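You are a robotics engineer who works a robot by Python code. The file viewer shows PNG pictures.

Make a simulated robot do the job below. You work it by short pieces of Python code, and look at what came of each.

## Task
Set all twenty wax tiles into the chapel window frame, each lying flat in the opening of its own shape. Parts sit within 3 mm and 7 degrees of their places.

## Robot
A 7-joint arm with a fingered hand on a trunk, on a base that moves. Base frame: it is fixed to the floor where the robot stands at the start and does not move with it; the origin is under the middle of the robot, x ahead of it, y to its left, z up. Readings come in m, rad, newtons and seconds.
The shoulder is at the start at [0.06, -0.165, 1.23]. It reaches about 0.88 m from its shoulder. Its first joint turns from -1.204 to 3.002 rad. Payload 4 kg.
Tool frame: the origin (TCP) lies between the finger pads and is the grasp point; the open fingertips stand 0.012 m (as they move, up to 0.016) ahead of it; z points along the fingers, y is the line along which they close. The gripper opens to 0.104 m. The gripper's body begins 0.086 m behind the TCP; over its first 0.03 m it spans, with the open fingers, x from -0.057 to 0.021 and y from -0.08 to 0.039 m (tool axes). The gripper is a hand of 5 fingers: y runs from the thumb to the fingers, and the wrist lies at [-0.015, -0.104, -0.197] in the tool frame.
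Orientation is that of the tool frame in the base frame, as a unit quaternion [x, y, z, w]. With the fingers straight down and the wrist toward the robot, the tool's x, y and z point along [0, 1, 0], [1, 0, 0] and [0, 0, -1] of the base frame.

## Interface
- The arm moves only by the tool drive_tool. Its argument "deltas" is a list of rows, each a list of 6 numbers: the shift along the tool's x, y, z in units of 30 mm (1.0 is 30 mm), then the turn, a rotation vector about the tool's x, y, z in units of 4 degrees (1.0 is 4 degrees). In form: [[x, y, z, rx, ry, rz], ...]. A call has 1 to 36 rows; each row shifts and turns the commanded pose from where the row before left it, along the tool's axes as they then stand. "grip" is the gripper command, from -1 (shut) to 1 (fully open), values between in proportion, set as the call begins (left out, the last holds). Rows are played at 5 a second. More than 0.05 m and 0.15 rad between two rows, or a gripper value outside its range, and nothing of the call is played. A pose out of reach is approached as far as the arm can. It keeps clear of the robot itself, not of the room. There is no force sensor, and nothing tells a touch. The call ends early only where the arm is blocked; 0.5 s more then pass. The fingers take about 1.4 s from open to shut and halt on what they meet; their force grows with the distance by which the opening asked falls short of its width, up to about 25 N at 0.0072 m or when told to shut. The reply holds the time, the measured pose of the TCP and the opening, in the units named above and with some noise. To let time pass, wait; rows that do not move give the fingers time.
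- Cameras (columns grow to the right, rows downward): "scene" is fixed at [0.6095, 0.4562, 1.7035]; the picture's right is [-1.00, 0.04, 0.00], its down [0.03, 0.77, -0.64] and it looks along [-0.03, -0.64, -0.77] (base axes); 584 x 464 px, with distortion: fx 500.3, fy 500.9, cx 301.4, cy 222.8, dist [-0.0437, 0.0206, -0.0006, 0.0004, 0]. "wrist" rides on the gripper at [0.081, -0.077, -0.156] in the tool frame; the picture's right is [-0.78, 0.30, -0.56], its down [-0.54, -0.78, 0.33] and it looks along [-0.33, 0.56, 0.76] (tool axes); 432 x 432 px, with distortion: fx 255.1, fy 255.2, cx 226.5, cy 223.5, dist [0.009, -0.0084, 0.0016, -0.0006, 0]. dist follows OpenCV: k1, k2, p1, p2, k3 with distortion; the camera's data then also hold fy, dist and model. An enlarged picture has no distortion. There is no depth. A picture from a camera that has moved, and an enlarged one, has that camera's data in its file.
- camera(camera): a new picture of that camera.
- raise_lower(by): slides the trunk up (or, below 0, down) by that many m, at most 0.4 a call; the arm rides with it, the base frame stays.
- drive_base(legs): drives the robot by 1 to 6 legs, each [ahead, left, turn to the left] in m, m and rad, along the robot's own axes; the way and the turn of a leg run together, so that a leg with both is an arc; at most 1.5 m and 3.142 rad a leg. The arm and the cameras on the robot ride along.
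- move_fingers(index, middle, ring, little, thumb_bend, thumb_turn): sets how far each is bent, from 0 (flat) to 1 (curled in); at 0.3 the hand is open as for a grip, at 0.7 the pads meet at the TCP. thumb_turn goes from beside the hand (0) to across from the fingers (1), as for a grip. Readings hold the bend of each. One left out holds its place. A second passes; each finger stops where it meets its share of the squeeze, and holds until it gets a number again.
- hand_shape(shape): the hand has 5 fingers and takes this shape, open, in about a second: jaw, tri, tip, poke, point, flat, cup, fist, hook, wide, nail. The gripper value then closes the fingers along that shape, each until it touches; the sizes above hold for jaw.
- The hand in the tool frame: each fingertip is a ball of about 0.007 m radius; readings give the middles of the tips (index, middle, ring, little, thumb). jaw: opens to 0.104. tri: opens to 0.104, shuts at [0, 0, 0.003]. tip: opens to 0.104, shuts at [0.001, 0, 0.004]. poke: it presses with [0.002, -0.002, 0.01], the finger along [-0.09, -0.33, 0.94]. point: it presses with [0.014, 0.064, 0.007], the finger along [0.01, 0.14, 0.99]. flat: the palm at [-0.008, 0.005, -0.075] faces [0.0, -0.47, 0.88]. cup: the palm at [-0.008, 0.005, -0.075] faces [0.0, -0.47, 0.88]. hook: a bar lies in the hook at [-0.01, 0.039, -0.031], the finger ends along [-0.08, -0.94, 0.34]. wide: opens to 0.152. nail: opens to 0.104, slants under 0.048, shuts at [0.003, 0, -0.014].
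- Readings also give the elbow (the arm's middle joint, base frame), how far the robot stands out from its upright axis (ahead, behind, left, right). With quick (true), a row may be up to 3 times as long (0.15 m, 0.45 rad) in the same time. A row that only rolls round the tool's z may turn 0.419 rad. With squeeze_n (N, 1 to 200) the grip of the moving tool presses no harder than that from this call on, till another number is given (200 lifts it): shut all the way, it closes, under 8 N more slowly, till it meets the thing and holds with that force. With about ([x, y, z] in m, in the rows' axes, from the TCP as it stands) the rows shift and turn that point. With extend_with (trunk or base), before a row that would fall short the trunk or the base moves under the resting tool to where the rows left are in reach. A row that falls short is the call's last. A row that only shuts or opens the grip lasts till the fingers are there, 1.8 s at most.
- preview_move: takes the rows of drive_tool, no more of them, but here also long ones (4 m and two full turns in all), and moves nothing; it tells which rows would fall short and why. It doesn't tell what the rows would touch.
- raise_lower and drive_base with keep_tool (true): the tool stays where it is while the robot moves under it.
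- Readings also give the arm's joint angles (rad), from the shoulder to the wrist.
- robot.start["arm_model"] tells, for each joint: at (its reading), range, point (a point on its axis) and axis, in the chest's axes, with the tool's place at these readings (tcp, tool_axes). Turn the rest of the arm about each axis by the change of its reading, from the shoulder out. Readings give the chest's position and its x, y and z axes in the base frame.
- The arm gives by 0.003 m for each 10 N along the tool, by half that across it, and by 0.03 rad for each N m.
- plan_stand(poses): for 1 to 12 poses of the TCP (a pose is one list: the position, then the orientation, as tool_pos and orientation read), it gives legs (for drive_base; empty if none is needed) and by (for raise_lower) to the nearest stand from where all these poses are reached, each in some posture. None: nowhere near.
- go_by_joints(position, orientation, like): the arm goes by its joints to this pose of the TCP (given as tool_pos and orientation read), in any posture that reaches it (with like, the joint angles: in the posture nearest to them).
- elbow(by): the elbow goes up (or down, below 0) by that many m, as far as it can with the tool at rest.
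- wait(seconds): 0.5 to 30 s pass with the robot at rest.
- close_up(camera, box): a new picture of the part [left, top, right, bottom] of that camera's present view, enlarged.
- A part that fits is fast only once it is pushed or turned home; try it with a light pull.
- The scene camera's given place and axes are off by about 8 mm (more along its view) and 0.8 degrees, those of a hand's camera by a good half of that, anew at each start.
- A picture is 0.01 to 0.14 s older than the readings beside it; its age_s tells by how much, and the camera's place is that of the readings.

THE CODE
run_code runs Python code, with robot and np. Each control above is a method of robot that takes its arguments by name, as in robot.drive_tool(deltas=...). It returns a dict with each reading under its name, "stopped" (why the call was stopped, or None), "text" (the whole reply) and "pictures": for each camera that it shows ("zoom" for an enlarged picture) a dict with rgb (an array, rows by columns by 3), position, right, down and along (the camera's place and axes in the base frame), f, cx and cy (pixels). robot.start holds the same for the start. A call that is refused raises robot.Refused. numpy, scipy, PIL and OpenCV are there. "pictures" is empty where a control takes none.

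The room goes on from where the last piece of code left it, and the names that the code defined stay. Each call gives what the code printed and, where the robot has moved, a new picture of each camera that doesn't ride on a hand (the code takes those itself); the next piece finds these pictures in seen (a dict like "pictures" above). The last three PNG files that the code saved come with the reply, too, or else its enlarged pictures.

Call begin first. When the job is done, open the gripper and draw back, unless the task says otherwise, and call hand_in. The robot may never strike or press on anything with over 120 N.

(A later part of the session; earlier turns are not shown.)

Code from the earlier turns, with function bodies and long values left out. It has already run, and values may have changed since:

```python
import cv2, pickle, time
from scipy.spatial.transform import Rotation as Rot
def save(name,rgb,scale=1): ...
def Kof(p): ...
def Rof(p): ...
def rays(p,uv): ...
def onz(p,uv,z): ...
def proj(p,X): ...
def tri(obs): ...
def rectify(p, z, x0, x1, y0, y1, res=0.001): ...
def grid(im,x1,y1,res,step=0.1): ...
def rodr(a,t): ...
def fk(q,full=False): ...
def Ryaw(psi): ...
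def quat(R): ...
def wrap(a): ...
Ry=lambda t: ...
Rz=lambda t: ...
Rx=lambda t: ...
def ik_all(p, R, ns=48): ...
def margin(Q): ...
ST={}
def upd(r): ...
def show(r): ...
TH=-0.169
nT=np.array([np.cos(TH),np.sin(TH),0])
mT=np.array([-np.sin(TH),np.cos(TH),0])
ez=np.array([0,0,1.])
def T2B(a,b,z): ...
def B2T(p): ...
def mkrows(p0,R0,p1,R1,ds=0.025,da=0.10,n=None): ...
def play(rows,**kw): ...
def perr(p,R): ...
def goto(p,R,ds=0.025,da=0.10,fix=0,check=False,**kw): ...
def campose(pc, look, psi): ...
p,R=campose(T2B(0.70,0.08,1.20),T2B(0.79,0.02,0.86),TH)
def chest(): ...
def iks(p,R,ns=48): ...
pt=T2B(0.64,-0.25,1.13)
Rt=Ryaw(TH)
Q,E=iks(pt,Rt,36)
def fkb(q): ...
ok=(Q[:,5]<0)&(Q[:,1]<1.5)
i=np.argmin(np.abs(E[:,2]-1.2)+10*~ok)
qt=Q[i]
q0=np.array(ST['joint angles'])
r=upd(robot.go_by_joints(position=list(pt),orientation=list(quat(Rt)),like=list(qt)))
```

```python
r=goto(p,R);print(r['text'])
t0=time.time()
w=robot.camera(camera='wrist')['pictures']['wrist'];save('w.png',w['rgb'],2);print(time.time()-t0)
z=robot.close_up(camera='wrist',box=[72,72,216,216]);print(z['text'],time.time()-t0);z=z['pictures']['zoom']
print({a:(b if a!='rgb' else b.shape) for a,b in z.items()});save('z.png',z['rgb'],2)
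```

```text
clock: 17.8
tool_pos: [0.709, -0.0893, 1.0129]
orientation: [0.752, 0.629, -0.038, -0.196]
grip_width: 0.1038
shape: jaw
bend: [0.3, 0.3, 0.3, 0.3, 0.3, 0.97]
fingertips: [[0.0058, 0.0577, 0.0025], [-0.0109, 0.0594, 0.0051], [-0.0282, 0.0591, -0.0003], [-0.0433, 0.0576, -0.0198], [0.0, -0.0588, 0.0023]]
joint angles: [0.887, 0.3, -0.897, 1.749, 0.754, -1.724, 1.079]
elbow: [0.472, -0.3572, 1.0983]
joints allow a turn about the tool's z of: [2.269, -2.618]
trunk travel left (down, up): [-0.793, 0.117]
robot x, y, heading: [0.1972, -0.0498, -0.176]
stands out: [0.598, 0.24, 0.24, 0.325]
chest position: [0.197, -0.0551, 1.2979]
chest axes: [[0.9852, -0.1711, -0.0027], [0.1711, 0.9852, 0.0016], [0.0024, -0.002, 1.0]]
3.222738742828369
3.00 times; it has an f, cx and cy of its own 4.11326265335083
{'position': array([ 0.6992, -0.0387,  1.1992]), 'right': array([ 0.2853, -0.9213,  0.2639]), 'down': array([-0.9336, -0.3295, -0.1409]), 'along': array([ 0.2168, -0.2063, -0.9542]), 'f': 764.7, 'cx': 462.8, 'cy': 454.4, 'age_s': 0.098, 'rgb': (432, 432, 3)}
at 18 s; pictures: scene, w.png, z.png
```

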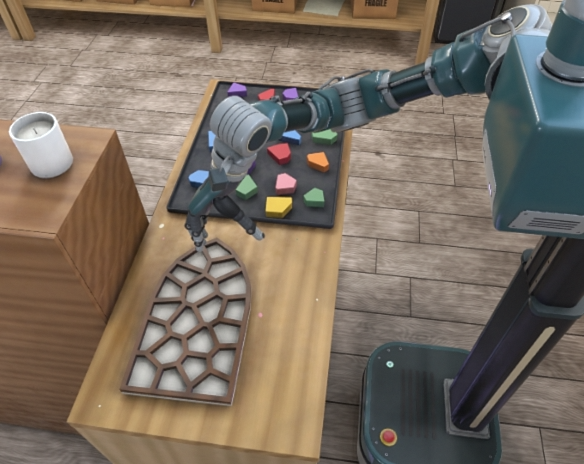

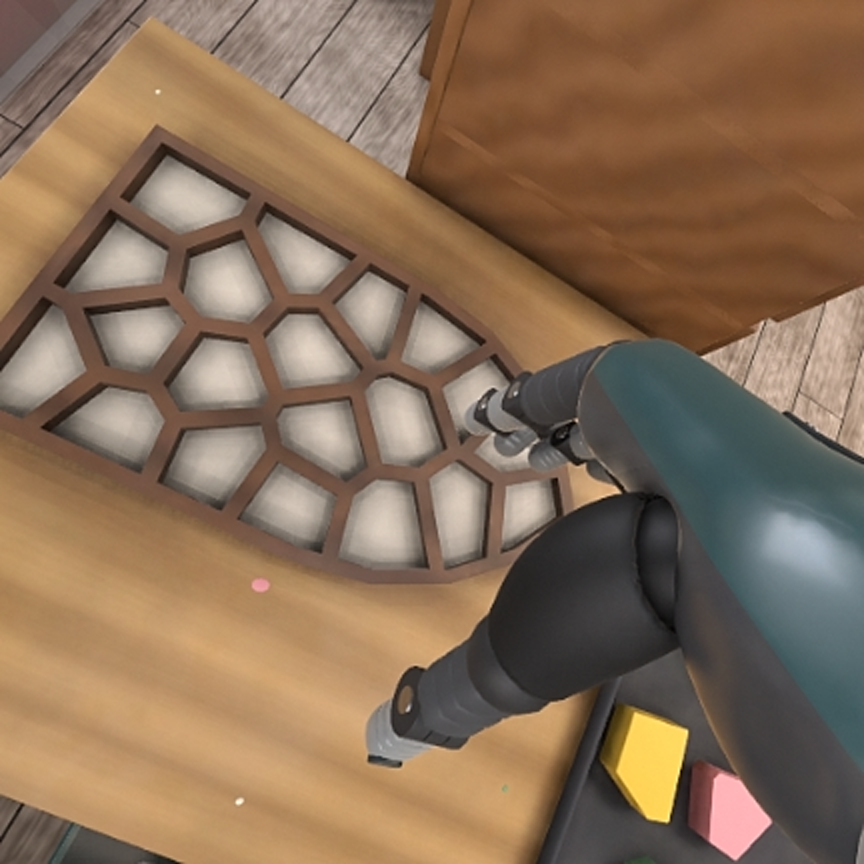

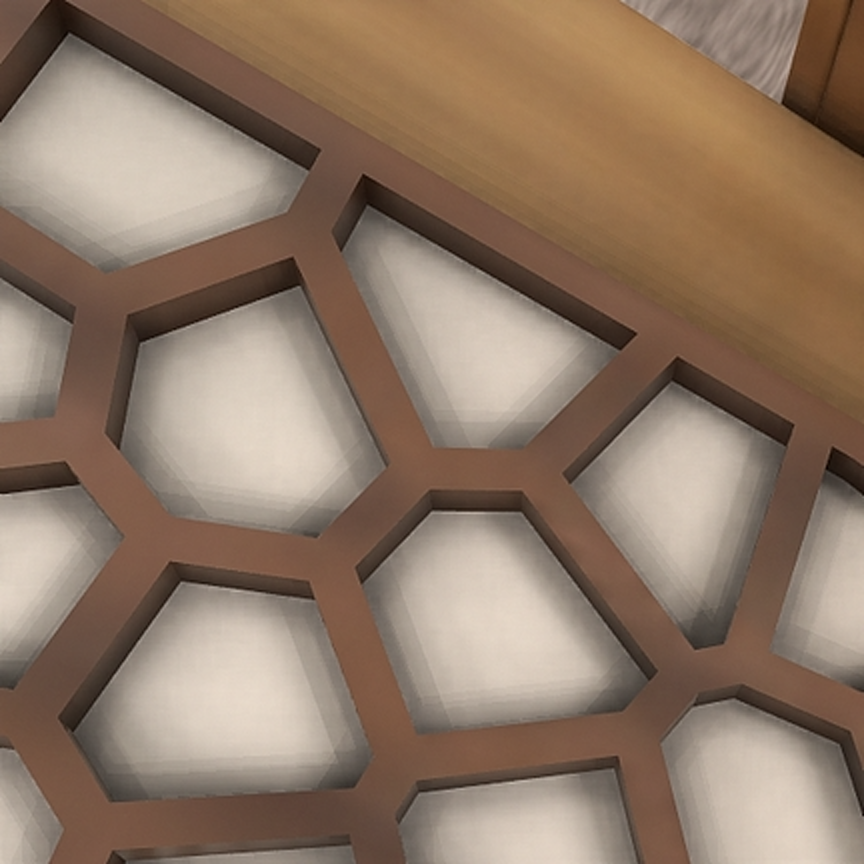

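```python
def zoom(box,cam='wrist'):
    z=robot.close_up(camera=cam,box=[int(round(b)) for b in box])['pictures']['zoom']
    z=dict(z);z['tp']=ST['p'].copy();z['tR']=ST['R'].copy();z['q']=np.array(ST['joint angles']);return z
def mosaic(cells=None,k=3):
    n=432*k;F=255.1*k;cx=226.5*k+(k-1)/2;cy=223.5*k+(k-1)/2
    acc=np.zeros((n,n,3),np.float32);ws=np.zeros((n,n),np.float32);s=432/k;zs=[]
    for i in range(k):
        for j in range(k):
            if cells is not None and (i,j) not in cells: continue
            x0=max(0,min(432-s-8,j*s-4));y0=max(0,min(432-s-8,i*s-4))
            z=zoom([x0,y0,x0+s+8,y0+s+8]);zs.append(z);a=F/z['f']
            M=np.array([[a,0,cx-a*z['cx']],[0,a,cy-a*z['cy']]])
            h,w_=z['rgb'].shape[:2];wt=np.minimum.outer(np.minimum(np.arange(h),np.arange(h)[::-1]),np.minimum(np.arange(w_),np.arange(w_)[::-1])).clip(0,12).astype(np.float32)
            wt=cv2.warpAffine(wt,M,(n,n));acc+=cv2.warpAffine(z['rgb'].astype(np.float32),M,(n,n),flags=cv2.INTER_CUBIC,borderMode=cv2.BORDER_REPLICATE)*wt[...,None];ws+=wt
    o=dict(zs[0]);o.update(f=F,cx=cx,cy=cy,rgb=(acc/np.maximum(ws,1e-6)[...,None]).clip(0,255).astype(np.uint8),valid=ws>0.5)
    return o
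C8=[(i,j) for i in range(3) for j in range(3) if (i,j) not in[(2,2),(1,2)]]
upd(robot.wait(seconds=0.5))
FV=[mosaic(C8)]
views=[((0.70,0.02,1.20),(0.78,-0.04,0.86),0.0),((0.80,0.04,1.19),(0.79,-0.03,0.86),0.3),((0.66,0.10,1.16),(0.78,0.00,0.86),0.6)]
for pc,lk,ps in views:
    p,R=campose(T2B(*pc),T2B(*lk),TH+ps);print(B2T(p),R[:,2]);goto(p,R,check=True)
save('m.png',FV[0]['rgb'])
```

```text
[ 0.7111 -0.0274  1.0142] [-0.3239  0.2542 -0.9113]
every row is in reach
fingertips at the last pose, as now bent (base frame): [[0.75, -0.148, 0.993], [0.747, -0.165, 0.988], [0.745, -0.182, 0.989], [0.746, -0.201, 1.004], [0.641, -0.138, 1.035]]
[ 0.7668 -0.0206  1.0108] [-0.6245  0.1506 -0.7664]
every row is in reach
fingertips at the last pose, as now bent (base frame): [[0.796, -0.141, 0.974], [0.795, -0.158, 0.971], [0.796, -0.175, 0.971], [0.806, -0.193, 0.985], [0.705, -0.151, 1.048]]
[0.7058 0.0159 0.9935] [-0.368  -0.1661 -0.9149]
every row is in reach
fingertips at the last pose, as now bent (base frame): [[0.748, -0.088, 0.969], [0.752, -0.104, 0.969], [0.758, -0.12, 0.974], [0.766, -0.132, 0.993], [0.644, -0.114, 1.016]]
at 18 s; pictures: scene, m.png
```

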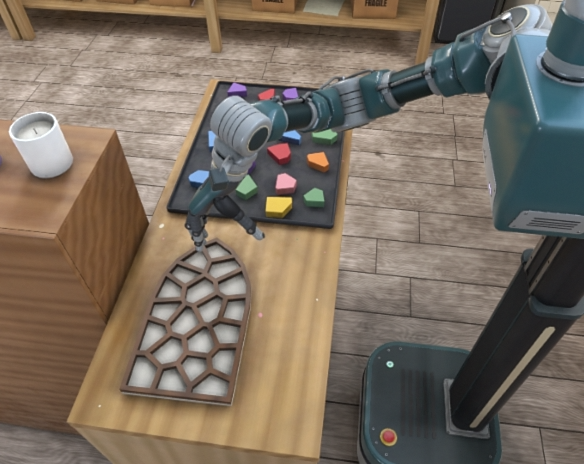

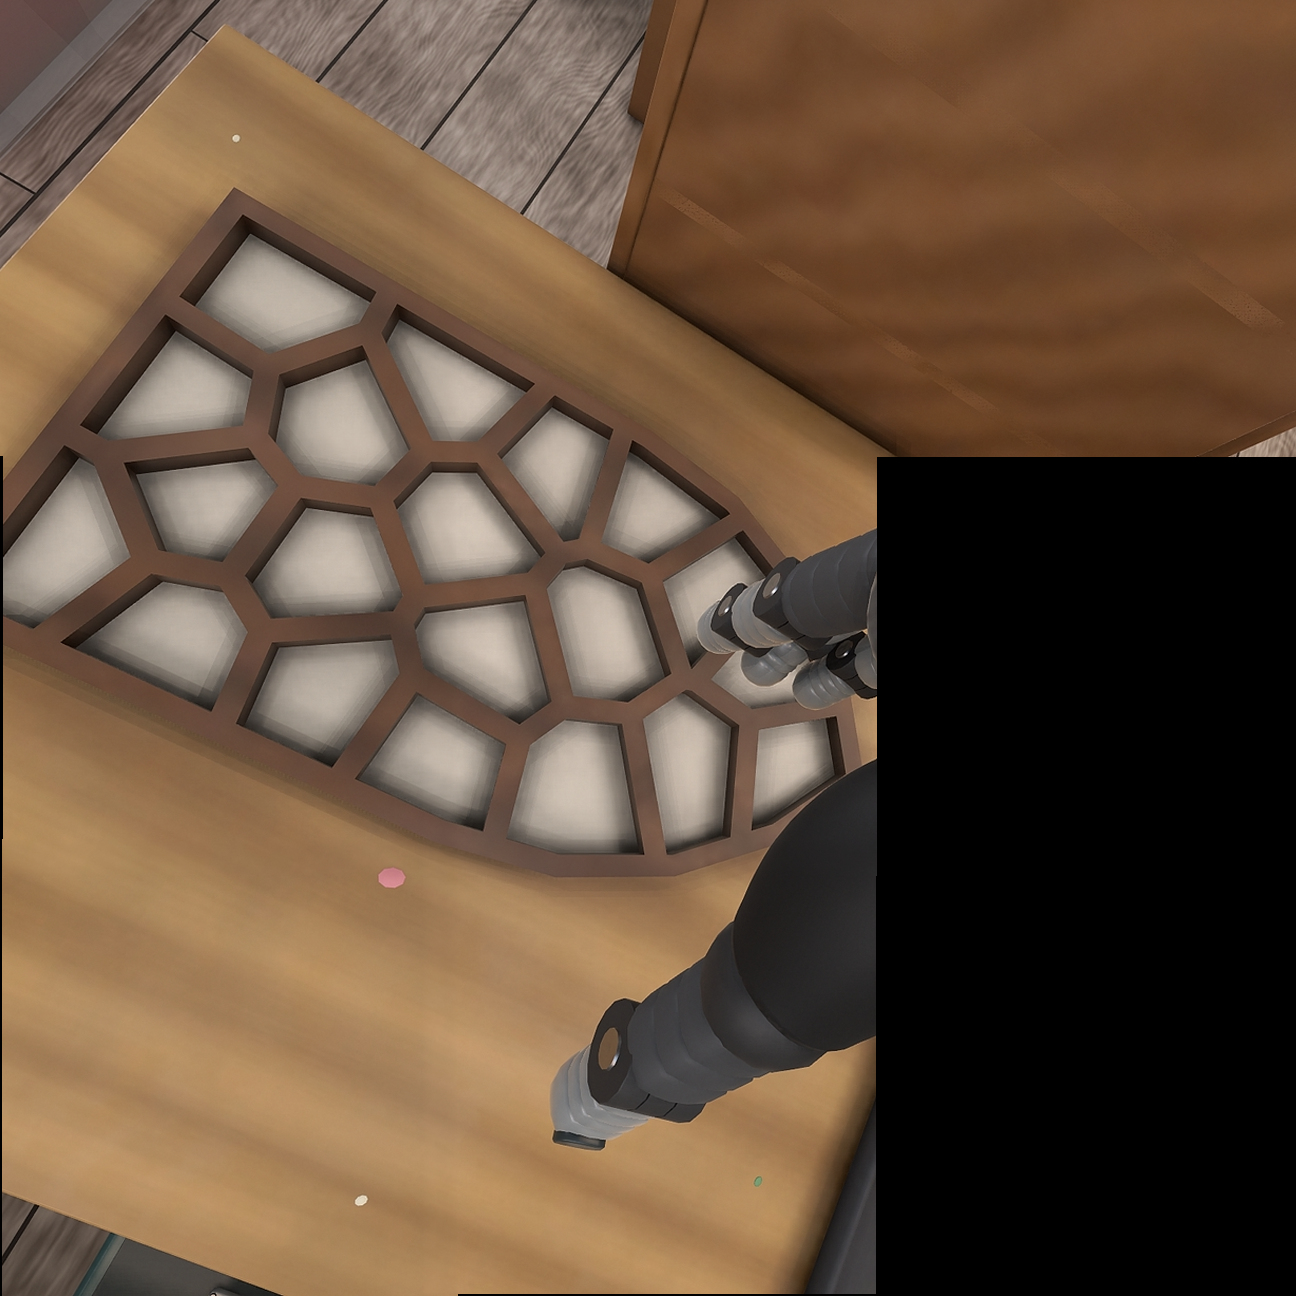

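```python
def safe_goto(p,R,**kw):
    rows=mkrows(ST['p'],ST['R'],np.array(p),R,0.05,0.2)
    t=robot.preview_move(deltas=rows[:36])['text']
    if not t.startswith('every row'):
        print('NOT moved:',t.split('\n')[0]);return None
    return goto(p,R,**kw)
def settle(): return upd(robot.wait(seconds=0.5))
views=[((0.70,0.0,1.20),(0.78,-0.06,0.86),0.0),((0.80,0.04,1.19),(0.79,-0.05,0.86),0.3),((0.66,0.10,1.16),(0.78,0.00,0.86),0.6)]
for pc,lk,ps in views:
    p,R=campose(T2B(*pc),T2B(*lk),TH+ps)
    if safe_goto(p,R): settle();FV.append(mosaic(C8));print(ST['joint angles'])
for a,b,z,ps in [(0.72,0.0,0.98,0),(0.74,0.02,0.98,50),(0.78,-0.02,0.98,90),(0.68,0.0,1.0,-40)]:
    if safe_goto(T2B(a,b,z),Ryaw(TH+np.radians(ps))): settle();FV.append(mosaic(C8));print(ST['joint angles'])
def sheet(ims,cols,size):
    ims=[cv2.resize(i,(size,int(size*i.shape[0]/i.shape[1])),interpolation=cv2.INTER_AREA) for i in ims]
    while len(ims)%cols: ims.append(np.zeros_like(ims[0]))
    return np.vstack([np.hstack(ims[i:i+cols]) for i in range(0,len(ims),cols)])
save('m.png',sheet([v['rgb'] for v in FV],4,380))
```

```text
[0.836, 0.478, -0.796, 1.831, 0.852, -1.726, 0.993]
[1.093, 0.222, -0.888, 1.189, 0.988, -1.845, 0.642]
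[0.986, 0.265, -1.056, 1.662, 0.775, -1.775, 0.67]
[0.82, 0.396, -1.089, 1.93, 0.332, -1.648, 1.117]
[0.941, 0.508, -1.108, 1.752, 0.925, -1.133, 0.213]
[1.058, 0.449, -1.061, 1.312, 1.55, -1.274, -0.911]
[1.227, 0.29, -1.52, 1.892, 0.707, -2.021, 2.142]
at 38 s; pictures: scene, m.png
```

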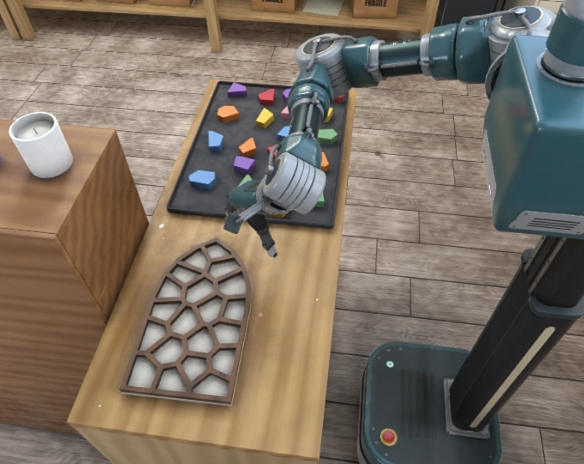

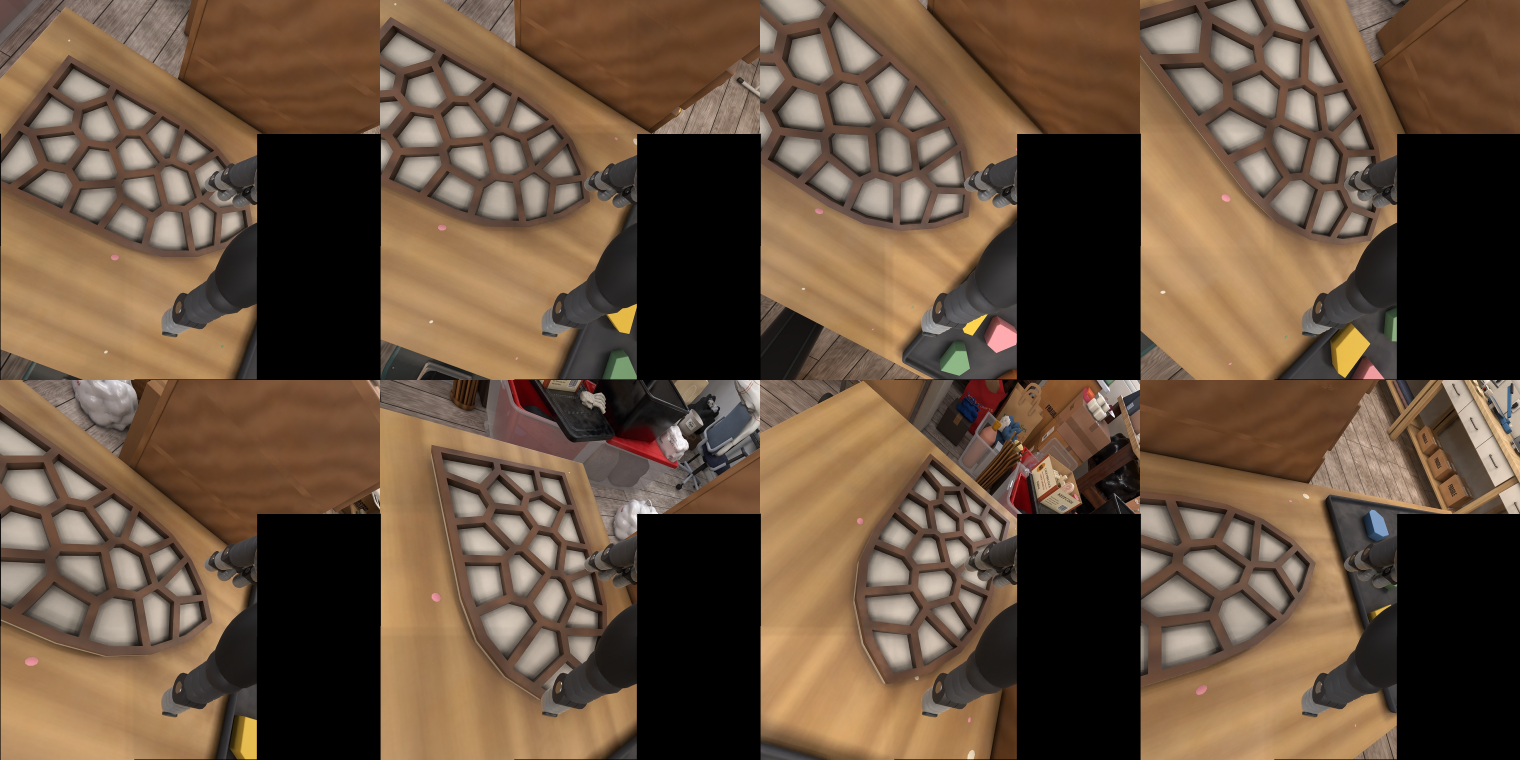

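```python
TV=[]
safe_goto(T2B(0.68,-0.15,1.04),Ryaw(TH))
views=[((0.66,-0.24,1.20),(0.73,-0.31,0.86),0.0),((0.78,-0.28,1.19),(0.78,-0.36,0.86),0.2),((0.74,-0.42,1.19),(0.78,-0.50,0.86),0.0),((0.62,-0.45,1.20),(0.68,-0.53,0.86),0.0),((0.62,-0.56,1.17),(0.72,-0.58,0.86),0.3),((0.55,-0.32,1.17),(0.68,-0.36,0.86),0.4)]
for pc,lk,ps in views:
    p,R=campose(T2B(*pc),T2B(*lk),TH+ps)
    if safe_goto(p,R): settle();TV.append(mosaic(C8));print(B2T(p),ST['joint angles'])
save('m.png',sheet([v['rgb'] for v in TV],3,500))
```

```text
[ 0.6654 -0.2923  1.0152] [1.45, 1.293, -1.634, 1.904, 1.442, -1.119, 0.721]
[ 0.7502 -0.343   1.011 ] [1.524, 0.946, -1.695, 1.244, 1.691, -1.374, 0.276]
[ 0.7295 -0.478   1.0072] [1.436, 1.187, -1.599, 1.182, 1.681, -1.227, 0.108]
[ 0.6197 -0.5071  1.0166] [1.372, 1.548, -1.56, 1.541, 1.695, -1.154, 0.072]
[ 0.6531 -0.596   0.9842] [1.36, 1.316, -1.644, 0.906, 2.075, -1.229, -0.782]
[ 0.5998 -0.3687  0.991 ] [1.3, 1.567, -1.592, 1.976, 1.538, -0.935, 0.059]
at 54 s; pictures: scene, m.png
```

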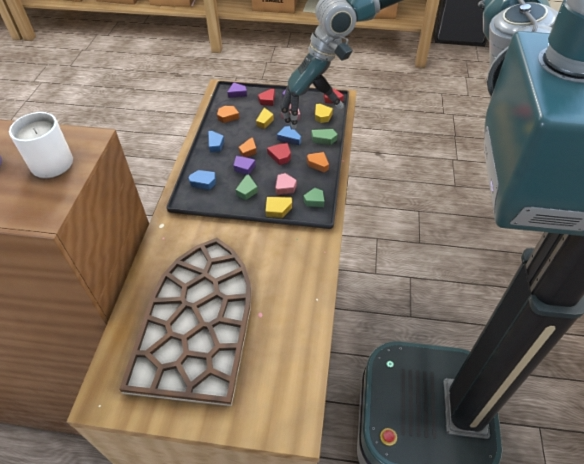

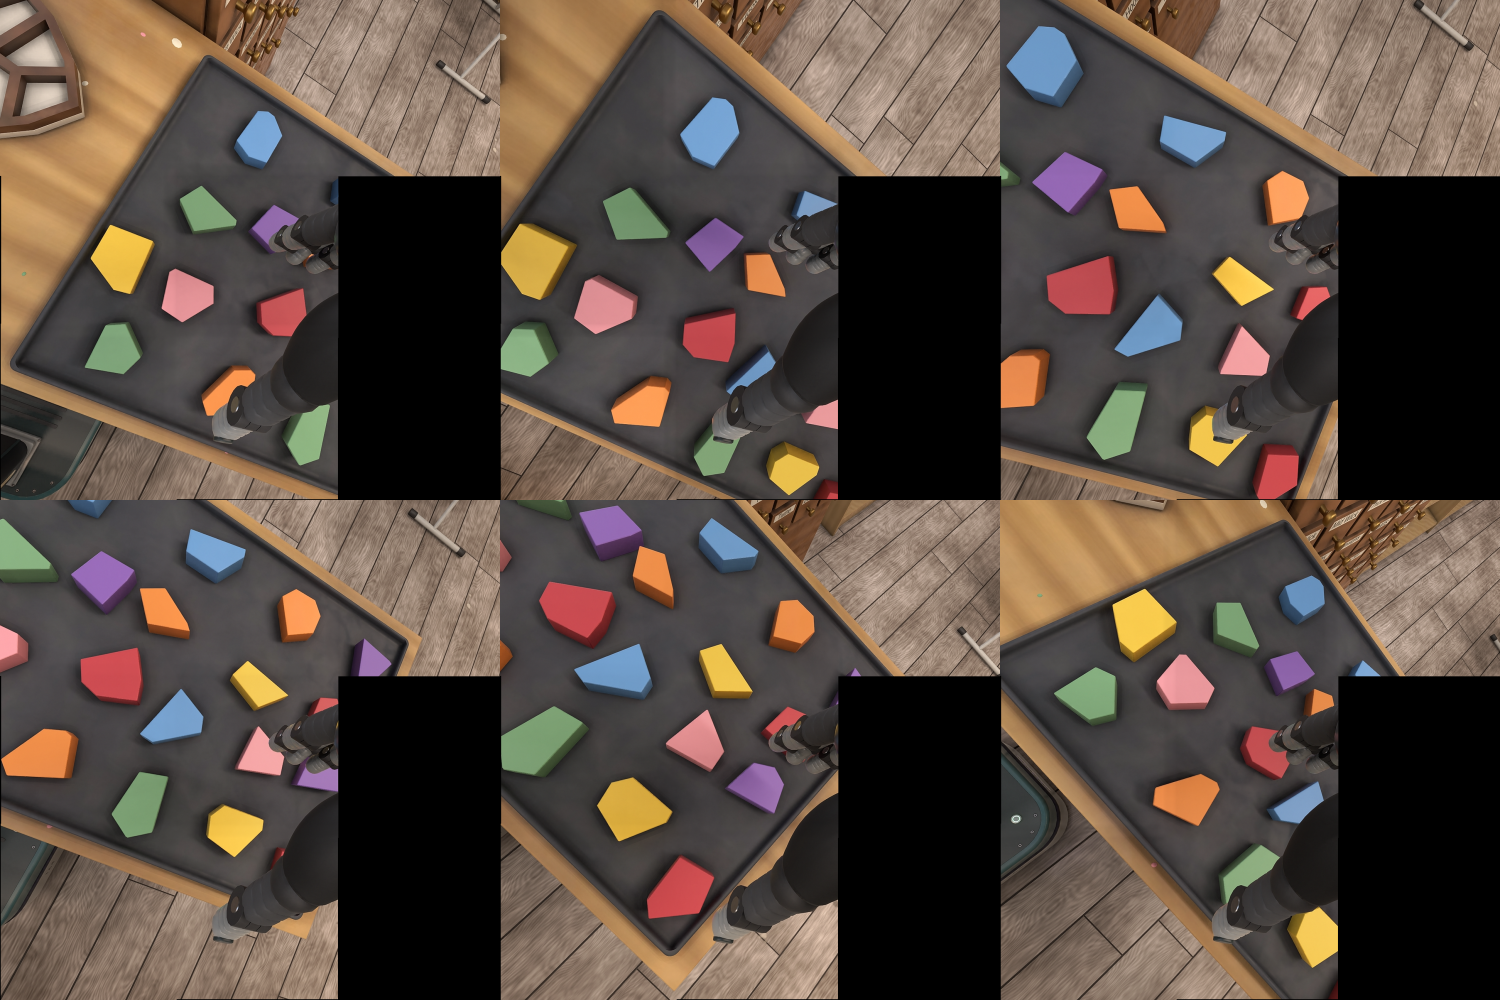

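```python
views=[((0.70,-0.56,1.15),(0.80,-0.65,0.86),-0.1),((0.66,-0.54,1.15),(0.80,-0.66,0.86),-0.6)]
for pc,lk,ps in views:
    p,R=campose(T2B(*pc),T2B(*lk),TH+ps)
    if safe_goto(p,R): settle();TV.append(mosaic(C8));print(B2T(p),ST['joint angles'])
pickle.dump((FV,TV),open('views.pk','wb'))
RT=np.array([nT,mT,ez]).T
def toT(v):
    o=dict(v);o['position']=RT.T@v['position']
    for k in('right','down','along'):o[k]=RT.T@v[k]
    return o
ims=[rectify(toT(v),0.866,0.65,0.91,-0.10,0.31,0.0005) for v in (FV[0],FV[2],FV[3],FV[5])]
save('r.png',np.vstack([np.hstack(ims[:2]),np.hstack(ims[2:])]))
save('m.png',sheet([v['rgb'] for v in TV[6:]],2,600))
```

```text
[ 0.7268 -0.6259  0.9716] [1.318, 1.197, -1.59, 0.749, 1.955, -0.995, -0.407]
[ 0.705  -0.6064  0.9754] [1.236, 1.484, -1.618, 1.248, 1.822, -0.571, 0.173]
at 60 s; pictures: scene, r.png, m.png
```

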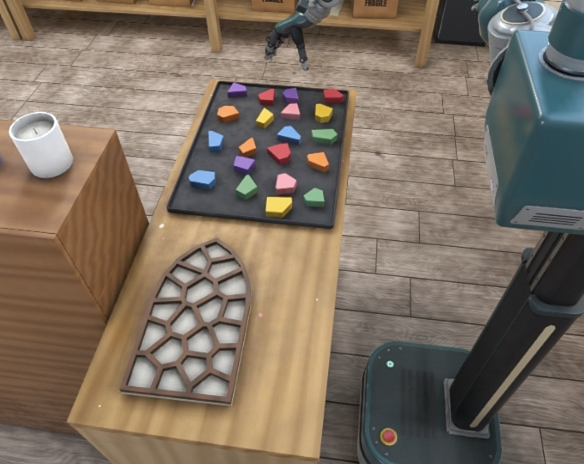

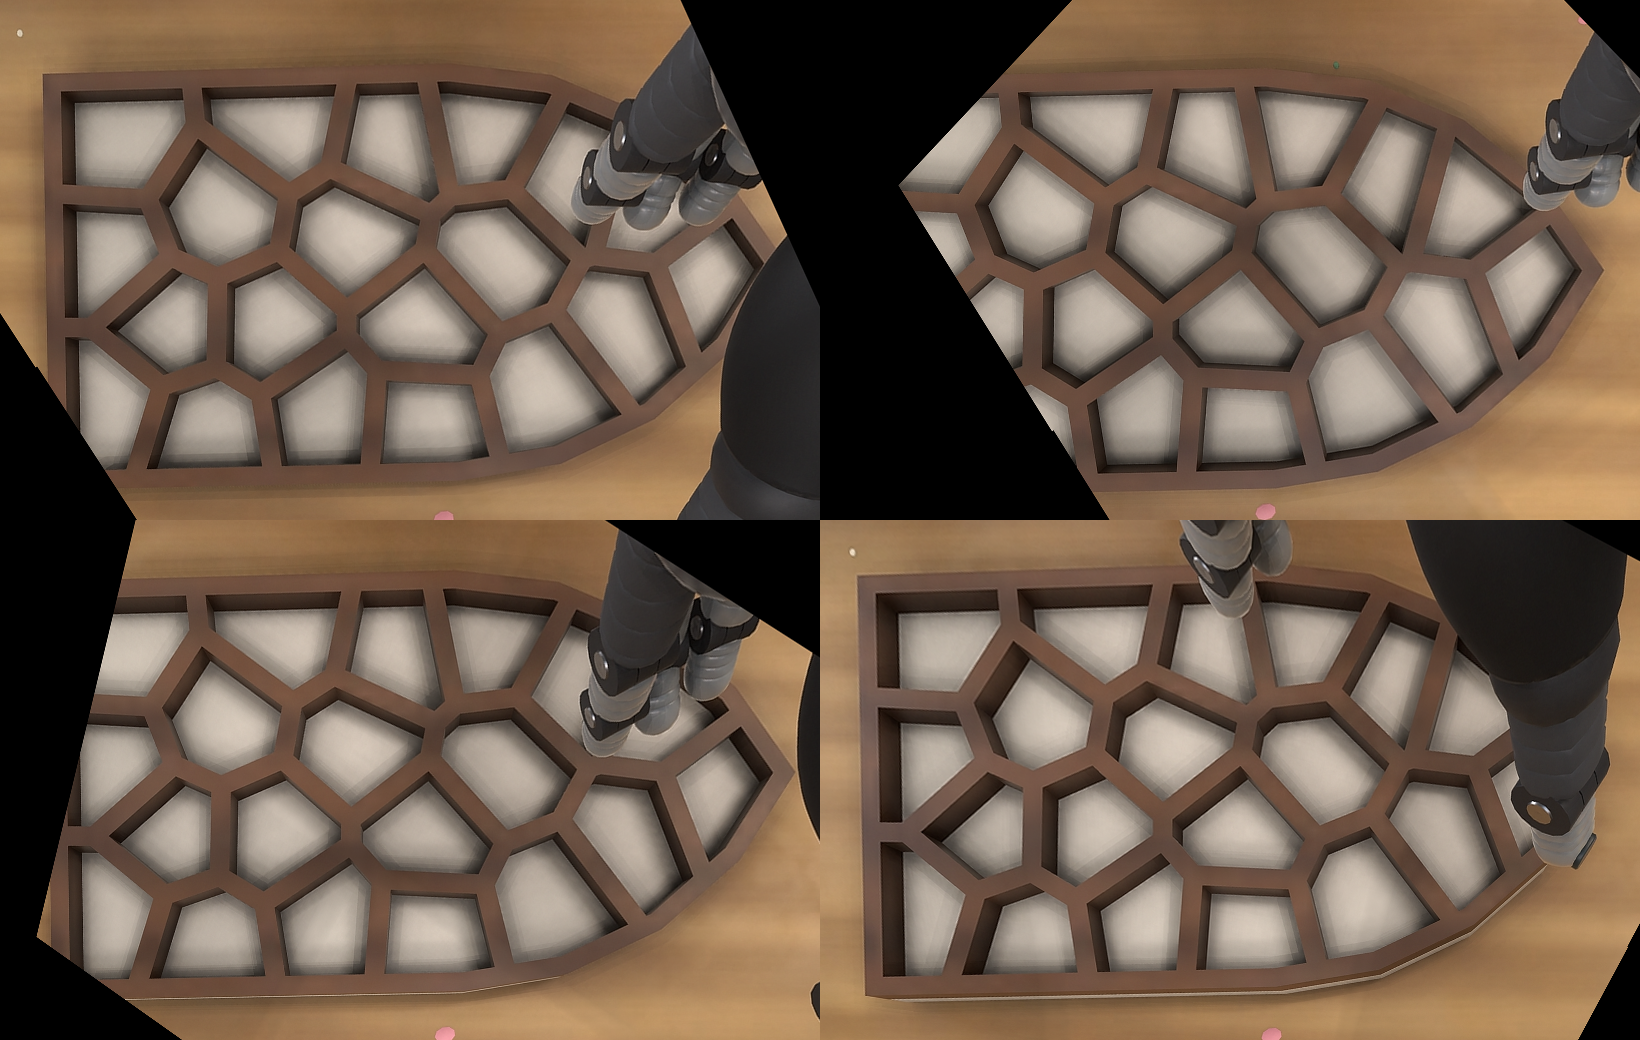

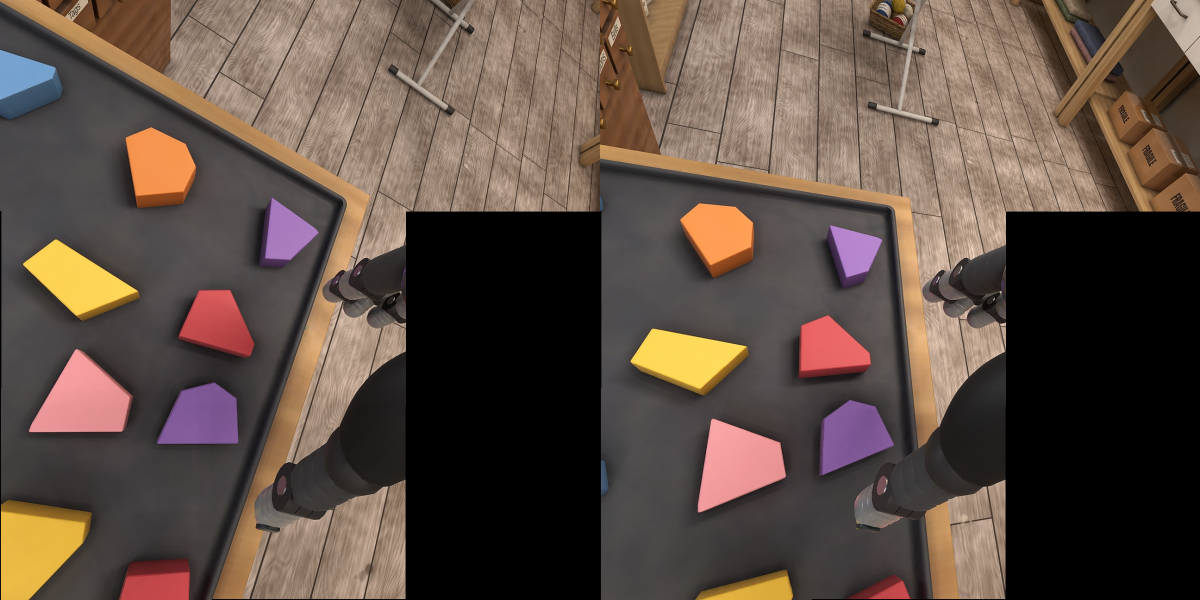

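```python
from scipy.optimize import least_squares
from scipy.ndimage import map_coordinates, gaussian_filter1d
import scipy.sparse as sps
cl=[[(61,92),(182,89),(184,122),(146,188),(62,185)],[(62,205),(143,208),(160,252),(90,317),(65,318)],[(66,338),(92,338),(149,388),(128,469),(68,470)],
[(106,327),(173,268),(208,283),(208,358),(164,374)],[(160,202),(200,140),(279,200),(271,248),(217,265),(179,251)],[(202,88),(336,85),(323,159),(287,181),(205,118)],
[(228,284),(277,264),(338,316),(337,335),(260,381),(227,362)],[(170,393),(219,380),(253,399),(262,466),(147,469)],[(272,399),(347,353),(368,377),(361,463),(279,465)],
[(298,202),(331,179),(421,217),(416,245),(347,297),(291,250)],[(355,84),(418,82),(438,198),(431,202),(341,163)],[(358,317),(425,263),(487,333),(475,367),(383,361),(358,334)],
[(386,380),(473,385),(490,457),(455,461),(380,463)],[(438,82),(452,82),(549,95),(508,181),(455,185)],[(441,216),(455,205),(508,200),(569,262),(548,303),(501,319),(437,247)],
[(506,340),(551,323),(622,414),(549,447),(508,453),(492,377)],[(567,103),(616,125),(583,249),(525,189)],[(633,134),(643,139),(709,206),(653,252),(603,249)],[(587,268),(650,272),(685,366),(641,405),(568,310)],[(730,221),(761,266),(717,336),(698,356),(666,268)]]
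def area(P): return 0.5*np.sum(P[:,0]*np.roll(P[:,1],-1)-P[:,1]*np.roll(P[:,0],-1))
def ccw(P): return P if area(P)>0 else P[::-1].copy()
def cent(P):
    Q=np.roll(P,-1,0);c=P[:,0]*Q[:,1]-P[:,1]*Q[:,0];return ((P+Q)*c[:,None]).sum(0)/(3*c.sum())
def normals(P):
    d=np.roll(P,-1,0)-P;L=np.linalg.norm(d,axis=1);return np.c_[d[:,1],-d[:,0]]/L[:,None],L
def sdist(P,X):
    n,_=normals(P);return (np.atleast_2d(X)[:,:2]@n.T-(n*P).sum(1)).max(1)
CELL=[ccw(np.array([T2B(0.91-v*0.0005,0.31-u*0.0005,0)[:2] for u,v in c])) for c in cl]
ZT=0.866;ZF=0.856
def cam(v): return Rof(v),np.array(v['position'],float)
def pj(v,R,t,X):
    c=(X-t)@R;return c[:,:2]/c[:,2:3]*v['f']+[v['cx'],v['cy']]
def prep(v):
    if 'L' not in v:
        v['F']=cv2.GaussianBlur(v['rgb'].astype(np.float32),(0,0),0.8);v['L']=np.log(v['F']+8)
    return v
def profiles(v,uv,nn,N,img='L'):
    s=np.arange(-N,N+1,dtype=np.float32);g=(uv[:,None,:]+nn[:,None,:]*s[None,:,None]).astype(np.float32)
    pr=cv2.remap(v[img],g[...,0],g[...,1],cv2.INTER_LINEAR,borderMode=cv2.BORDER_REPLICATE)
    h,w=v['rgb'].shape[:2];ok=(g[...,0].min(1)>3)&(g[...,1].min(1)>3)&(g[...,0].max(1)<w-4)&(g[...,1].max(1)<h-4)
    if 'valid' in v: ok&=cv2.remap(v['valid'].astype(np.uint8),g[...,0],g[...,1],cv2.INTER_NEAREST).min(1)>0
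    return pr,ok
def peak(sc):
    k=np.argmax(sc[:,1:-1],1)+1;i=np.arange(len(sc));a,b,c=sc[i,k-1],sc[i,k],sc[i,k+1]
    den=a-2*b+c;return k+np.clip(np.where(den<0,0.5*(a-c)/np.minimum(den,-1e-9),0),-0.5,0.5),b,k
def frame_samples(cells,step=0.002,end=0.0015):
    o=[]
    for ci,P in enumerate(cells):
        n,L=normals(P)
        for e in range(len(P)):
            m=max(1,int((L[e]-2*end)/step));ts=(end+(np.arange(m)+0.5)/m*(L[e]-2*end))/L[e]
            for t in ts:o.append((ci,e,t,*(P[e]*(1-t)+P[(e+1)%len(P)]*t),*n[e]))
    return np.array(o)
def frame_meas(v,R,t,cells,zt,zf,N,S=None,floor=True,use=None):
    prep(v)
    if S is None:S=frame_samples(cells)
    if use is not None:S=S[np.isin(S[:,0],use)]
    out=[]
    for kind,z in ((0,zt),(1,zf)):
        if kind and not floor: continue
        X=np.c_[S[:,3:5],np.full(len(S),z)];n3=np.c_[S[:,5:7],np.zeros(len(S))];tg=np.c_[-n3[:,1],n3[:,0],n3[:,2]]
        dep=((X-t)@R)[:,2];uv=pj(v,R,t,X);d=pj(v,R,t,X+1e-4*tg)-uv;d/=np.linalg.norm(d,axis=1)[:,None];nn=np.c_[d[:,1],-d[:,0]]
        nn*=np.sign(((pj(v,R,t,X+1e-4*n3)-uv)*nn).sum(1))[:,None]
        wpx=((pj(v,R,t,X*[1,1,0]+[0,0,zt])-pj(v,R,t,X*[1,1,0]+[0,0,zf]))*nn).sum(1)  # >0: wall is seen
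        M=N+4;pr,ok=profiles(v,uv,nn,M,'F');ok&=dep>0.03
        lg=np.log(pr+8);G=(lg[:,2:]-lg[:,:-2])[:,3:-3];GL=(pr[:,2:]-pr[:,:-2])[:,3:-3]
        if kind==0:
            wall=wpx>0;ok&=(wpx>3.5)|(wpx<-1.0)
            sc=np.where(wall[:,None],GL[...,0]/40,-(GL[...,2]+GL[...,1])/80)
            # near edges must look on the floor
            Xf=t+(X-t)*((zf-t[2])/(zt-t[2]))
            ins=np.zeros(len(S),bool)
            for ci in np.unique(S[:,0]).astype(int):
                m=S[:,0]==ci;ins[m]=sdist(cells[ci],Xf[m]-0.0)<-0.0001
            ok&=wall|ins
        else:
            sc=-(GL[...,2]+GL[...,1])/80;ok&=wpx>3.5
            Xt=t+(X-t)*((zt-t[2])/(zf-t[2]))
            for ci in np.unique(S[:,0]).astype(int):
                m=S[:,0]==ci;ok[m]&=sdist(cells[ci],Xt[m])<-0.0007
        s,b,k=peak(sc);i=np.arange(len(S));co=pr[i,np.minimum(k+4+3,2*M)];ci_=pr[i,np.maximum(k+4-3,0)]
        ok&=b>0.15
        if kind==0:
            ok&=(co[:,0]>1.15*co[:,1])&(co[:,0]<1.9*co[:,1])&(co[:,1]>0.98*co[:,2])&(co[:,1]<1.6*co[:,2])&(co[:,0]>50)&(co[:,0]<175)
            ok&=np.where(wpx>0,ci_[:,0]>1.1*ci_[:,1],ci_[:,0]<1.35*ci_[:,1])
        else: ok&=(co[:,0]>1.1*co[:,1])&(ci_[:,0]<1.35*ci_[:,1])
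        m=uv+nn*(s-N)[:,None]
        out.append(np.c_[S[:,:3],np.full(len(S),kind),m,nn,X][ok])
    return np.vstack(out)
def dpose(R,t,x): return R@Rot.from_rotvec(x[3:6]).as_matrix(),t+R@x[:3]
def fit_view(v,R,t,cells,zt,zf,Ns=(12,6,3),floor=True,use=None,sp=0.004,sr=0.012):
    S=frame_samples(cells);R0,t0=R,t;x=np.zeros(6)
    for N in Ns:
        M=frame_meas(v,R,t,cells,zt,zf,N,S,floor and N<7,use)
        def f(x):
            R_,t_=dpose(R0,t0,x);return np.r_[((pj(v,R_,t_,M[:,8:11])-M[:,4:6])*M[:,6:8]).sum(1),x[:3]/sp,x[3:]/sr]
        for fs in (max(1,N/3),0.6):x=least_squares(f,x,loss='cauchy',f_scale=fs,x_scale=[1e-3]*3+[3e-3]*3).x
        R,t=dpose(R0,t0,x)
    r=f(x)[:-6];return R,t,len(M),np.median(np.abs(r)),x
FP=[]
for v in FV:
    R,t,n,e,x=fit_view(v,*cam(v),CELL,ZT,ZF,Ns=(16,10,6,4),floor=False);FP.append((R,t));print(n,e,x)
```

```text
1029 0.7782779447778757 [ 0.0032  0.0017  0.002   0.0036 -0.0093  0.0007]
946 0.9044335674091588 [ 0.005   0.006   0.0036  0.0103 -0.0079  0.0019]
875 0.7888495794557949 [0.0005 0.0039 0.0044 0.0161 0.0028 0.0057]
1151 0.8453319990542184 [-0.004   0.004   0.0018  0.0103 -0.0062 -0.0007]
948 1.013332442039518 [-0.0017  0.0059  0.0029  0.0108 -0.0054  0.0012]
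1286 0.6568722629173224 [-0.0045  0.0068  0.0004  0.0121 -0.0083  0.0053]
1221 0.6819667157479454 [-0.0058  0.0112 -0.0004  0.0189 -0.0023  0.0042]
601 0.8921299704201221 [ 0.0072  0.0012  0.0056 -0.0018 -0.0178 -0.0053]
at 60 s; pictures: none, as the robot has not moved
```

```python
def bundle(views,poses,cells,zt,zf,he,N,floor=True,fs=0.7):
    idx=np.cumsum([0]+[len(c) for c in cells]);nv=idx[-1];V0=np.vstack(cells)
    Ms=[frame_meas(v,R,t,cells,zt,zf,N,None,floor) for v,(R,t) in zip(views,poses)]
    IA=[(idx[M[:,0].astype(int)]+M[:,1].astype(int),idx[M[:,0].astype(int)]+(M[:,1].astype(int)+1)%np.diff(idx)[M[:,0].astype(int)]) for M in Ms]
    nV=len(views)
    def unpack(x): return V0+x[:2*nv].reshape(-1,2),zt+x[2*nv],zf+x[2*nv+1],he+x[2*nv+2:2*nv+8],x[2*nv+8:].reshape(-1,6)
    def f(x):
        V,a,b,h,d=unpack(x);r=[];pr=[]
        for i,v in enumerate(views):
            R,t=dpose(*poses[i],d[i]);M=Ms[i];P=V[IA[i][0]]*(1-M[:,2:3])+V[IA[i][1]]*M[:,2:3]
            e=((pj(v,R,t,np.c_[P,np.where(M[:,3]==0,a,b)])-M[:,4:6])*M[:,6:8]).sum(1);r.append(e)
            Rg,tg=dpose(*cam(v),h);pr+=[(t-tg)/0.0008,Rot.from_matrix(R@Rg.T).as_rotvec()/0.003]
        return np.concatenate(r),np.concatenate(pr+[h[:3]/0.004,h[3:]/0.007,x[:2*nv]/0.0015,[x[2*nv+1]/0.01]])
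    x=np.zeros(2*nv+8+6*nV)
    for it in range(6):
        r,p=f(x);w=0.5/np.sqrt(1+(r/fs)**2);r0=np.r_[r*w,p];J=np.zeros((len(r0),len(x)))
        for k in range(len(x)):
            x2=x.copy();x2[k]+=1e-6;r2,p2=f(x2);J[:,k]=(np.r_[r2*w,p2]-r0)/1e-6
        H=J.T@J;x=x-np.linalg.solve(H,J.T@r0)
    V,a,b,h,d=unpack(x);r,p=f(x);sd=np.sqrt(np.diag(np.linalg.inv(H)))
    print('n',len(r),'med',np.median(np.abs(r)),'zt,zf',a,b,'he',h,'sd',sd[2*nv:2*nv+8])
    return [dpose(*poses[i],d[i]) for i in range(nV)],[V[idx[i]:idx[i+1]] for i in range(len(cells))],a,b,h,p[:6*nV].reshape(-1,6)
HE=np.zeros(6)
for N,fl in ((6,False),(6,True),(3,True),(3,True)):
    FP,CELL,ZT,ZF,HE,pp=bundle(FV,FP,CELL,ZT,ZF,HE,N,fl)
print(pp*np.r_[[0.8]*3,[3]*3])
def withpose(v,R,t):
    o=dict(v);o.update(position=t,right=R[:,0],down=R[:,1],along=R[:,2]);return o
def drawpoly(im,uv,col,th=1): cv2.polylines(im,[np.round(uv*16).astype(np.int32)],True,col,th,cv2.LINE_AA,4)
res=0.0003
ims=[]
for i in (0,2):
    im=rectify(toT(withpose(FV[i],*FP[i])),ZT,0.66,0.89,-0.10,0.30,res)
    for k,P in enumerate(CELL):
        T=P@RT[:2,:2];uv=np.c_[(0.30-T[:,1])/res,(0.89-T[:,0])/res];drawpoly(im,uv,(0,255,0));cv2.putText(im,str(k),tuple(int(a) for a in uv.mean(0)),0,0.8,(0,0,255),2)
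    ims.append(im)
save('r.png',np.vstack(ims))
```

```text
n 8111 med 0.10870046777944892 zt,zf 0.8766919092360528 0.856 he [ 0.0013  0.0034 -0.0061  0.0112  0.0011  0.0032] sd [0.0012 0.01   0.0007 0.0005 0.0011 0.0015 0.0014 0.0015]
n 10407 med 0.11018532621704888 zt,zf 0.8767204078286376 0.8645830489882889 he [ 0.0009  0.0029 -0.005   0.0106  0.0006  0.0036] sd [0.0012 0.0012 0.0007 0.0005 0.0011 0.0015 0.0013 0.0015]
n 12798 med 0.07656616348524356 zt,zf 0.8769755145928888 0.8654448174580567 he [ 0.0006  0.0025 -0.0042  0.0103  0.0006  0.004 ] sd [0.0012 0.0012 0.0007 0.0005 0.0011 0.0014 0.0013 0.0015]
n 12738 med 0.067294333927272 zt,zf 0.8771517268625383 0.8656399171742238 he [ 0.0004  0.0022 -0.0035  0.0102  0.0005  0.0042] sd [0.0012 0.0012 0.0007 0.0005 0.0011 0.0014 0.0013 0.0015]
[[ 0.7032  0.5673  0.7536 -0.5109  0.1857 -0.5914]
 [-0.9747 -2.433   1.7852  0.9093  0.3783 -0.7412]
 [ 0.3015 -0.2705 -0.1762 -1.6733 -0.2568  0.76  ]
 [-1.8535  1.7562 -0.8988  0.2678  0.9566  0.7818]
 [ 1.1704 -0.2612 -0.4255  1.7738  0.0621  0.5614]
 [-0.9005  1.8415 -0.8426  1.6679  2.5837 -0.3238]
 [-0.0548 -1.6505 -0.5424  1.3661  1.187   0.8218]
 [-0.8825 -2.5012  0.3455 -4.8236  1.4959  0.0474]]
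at 60 s; pictures: r.png
```

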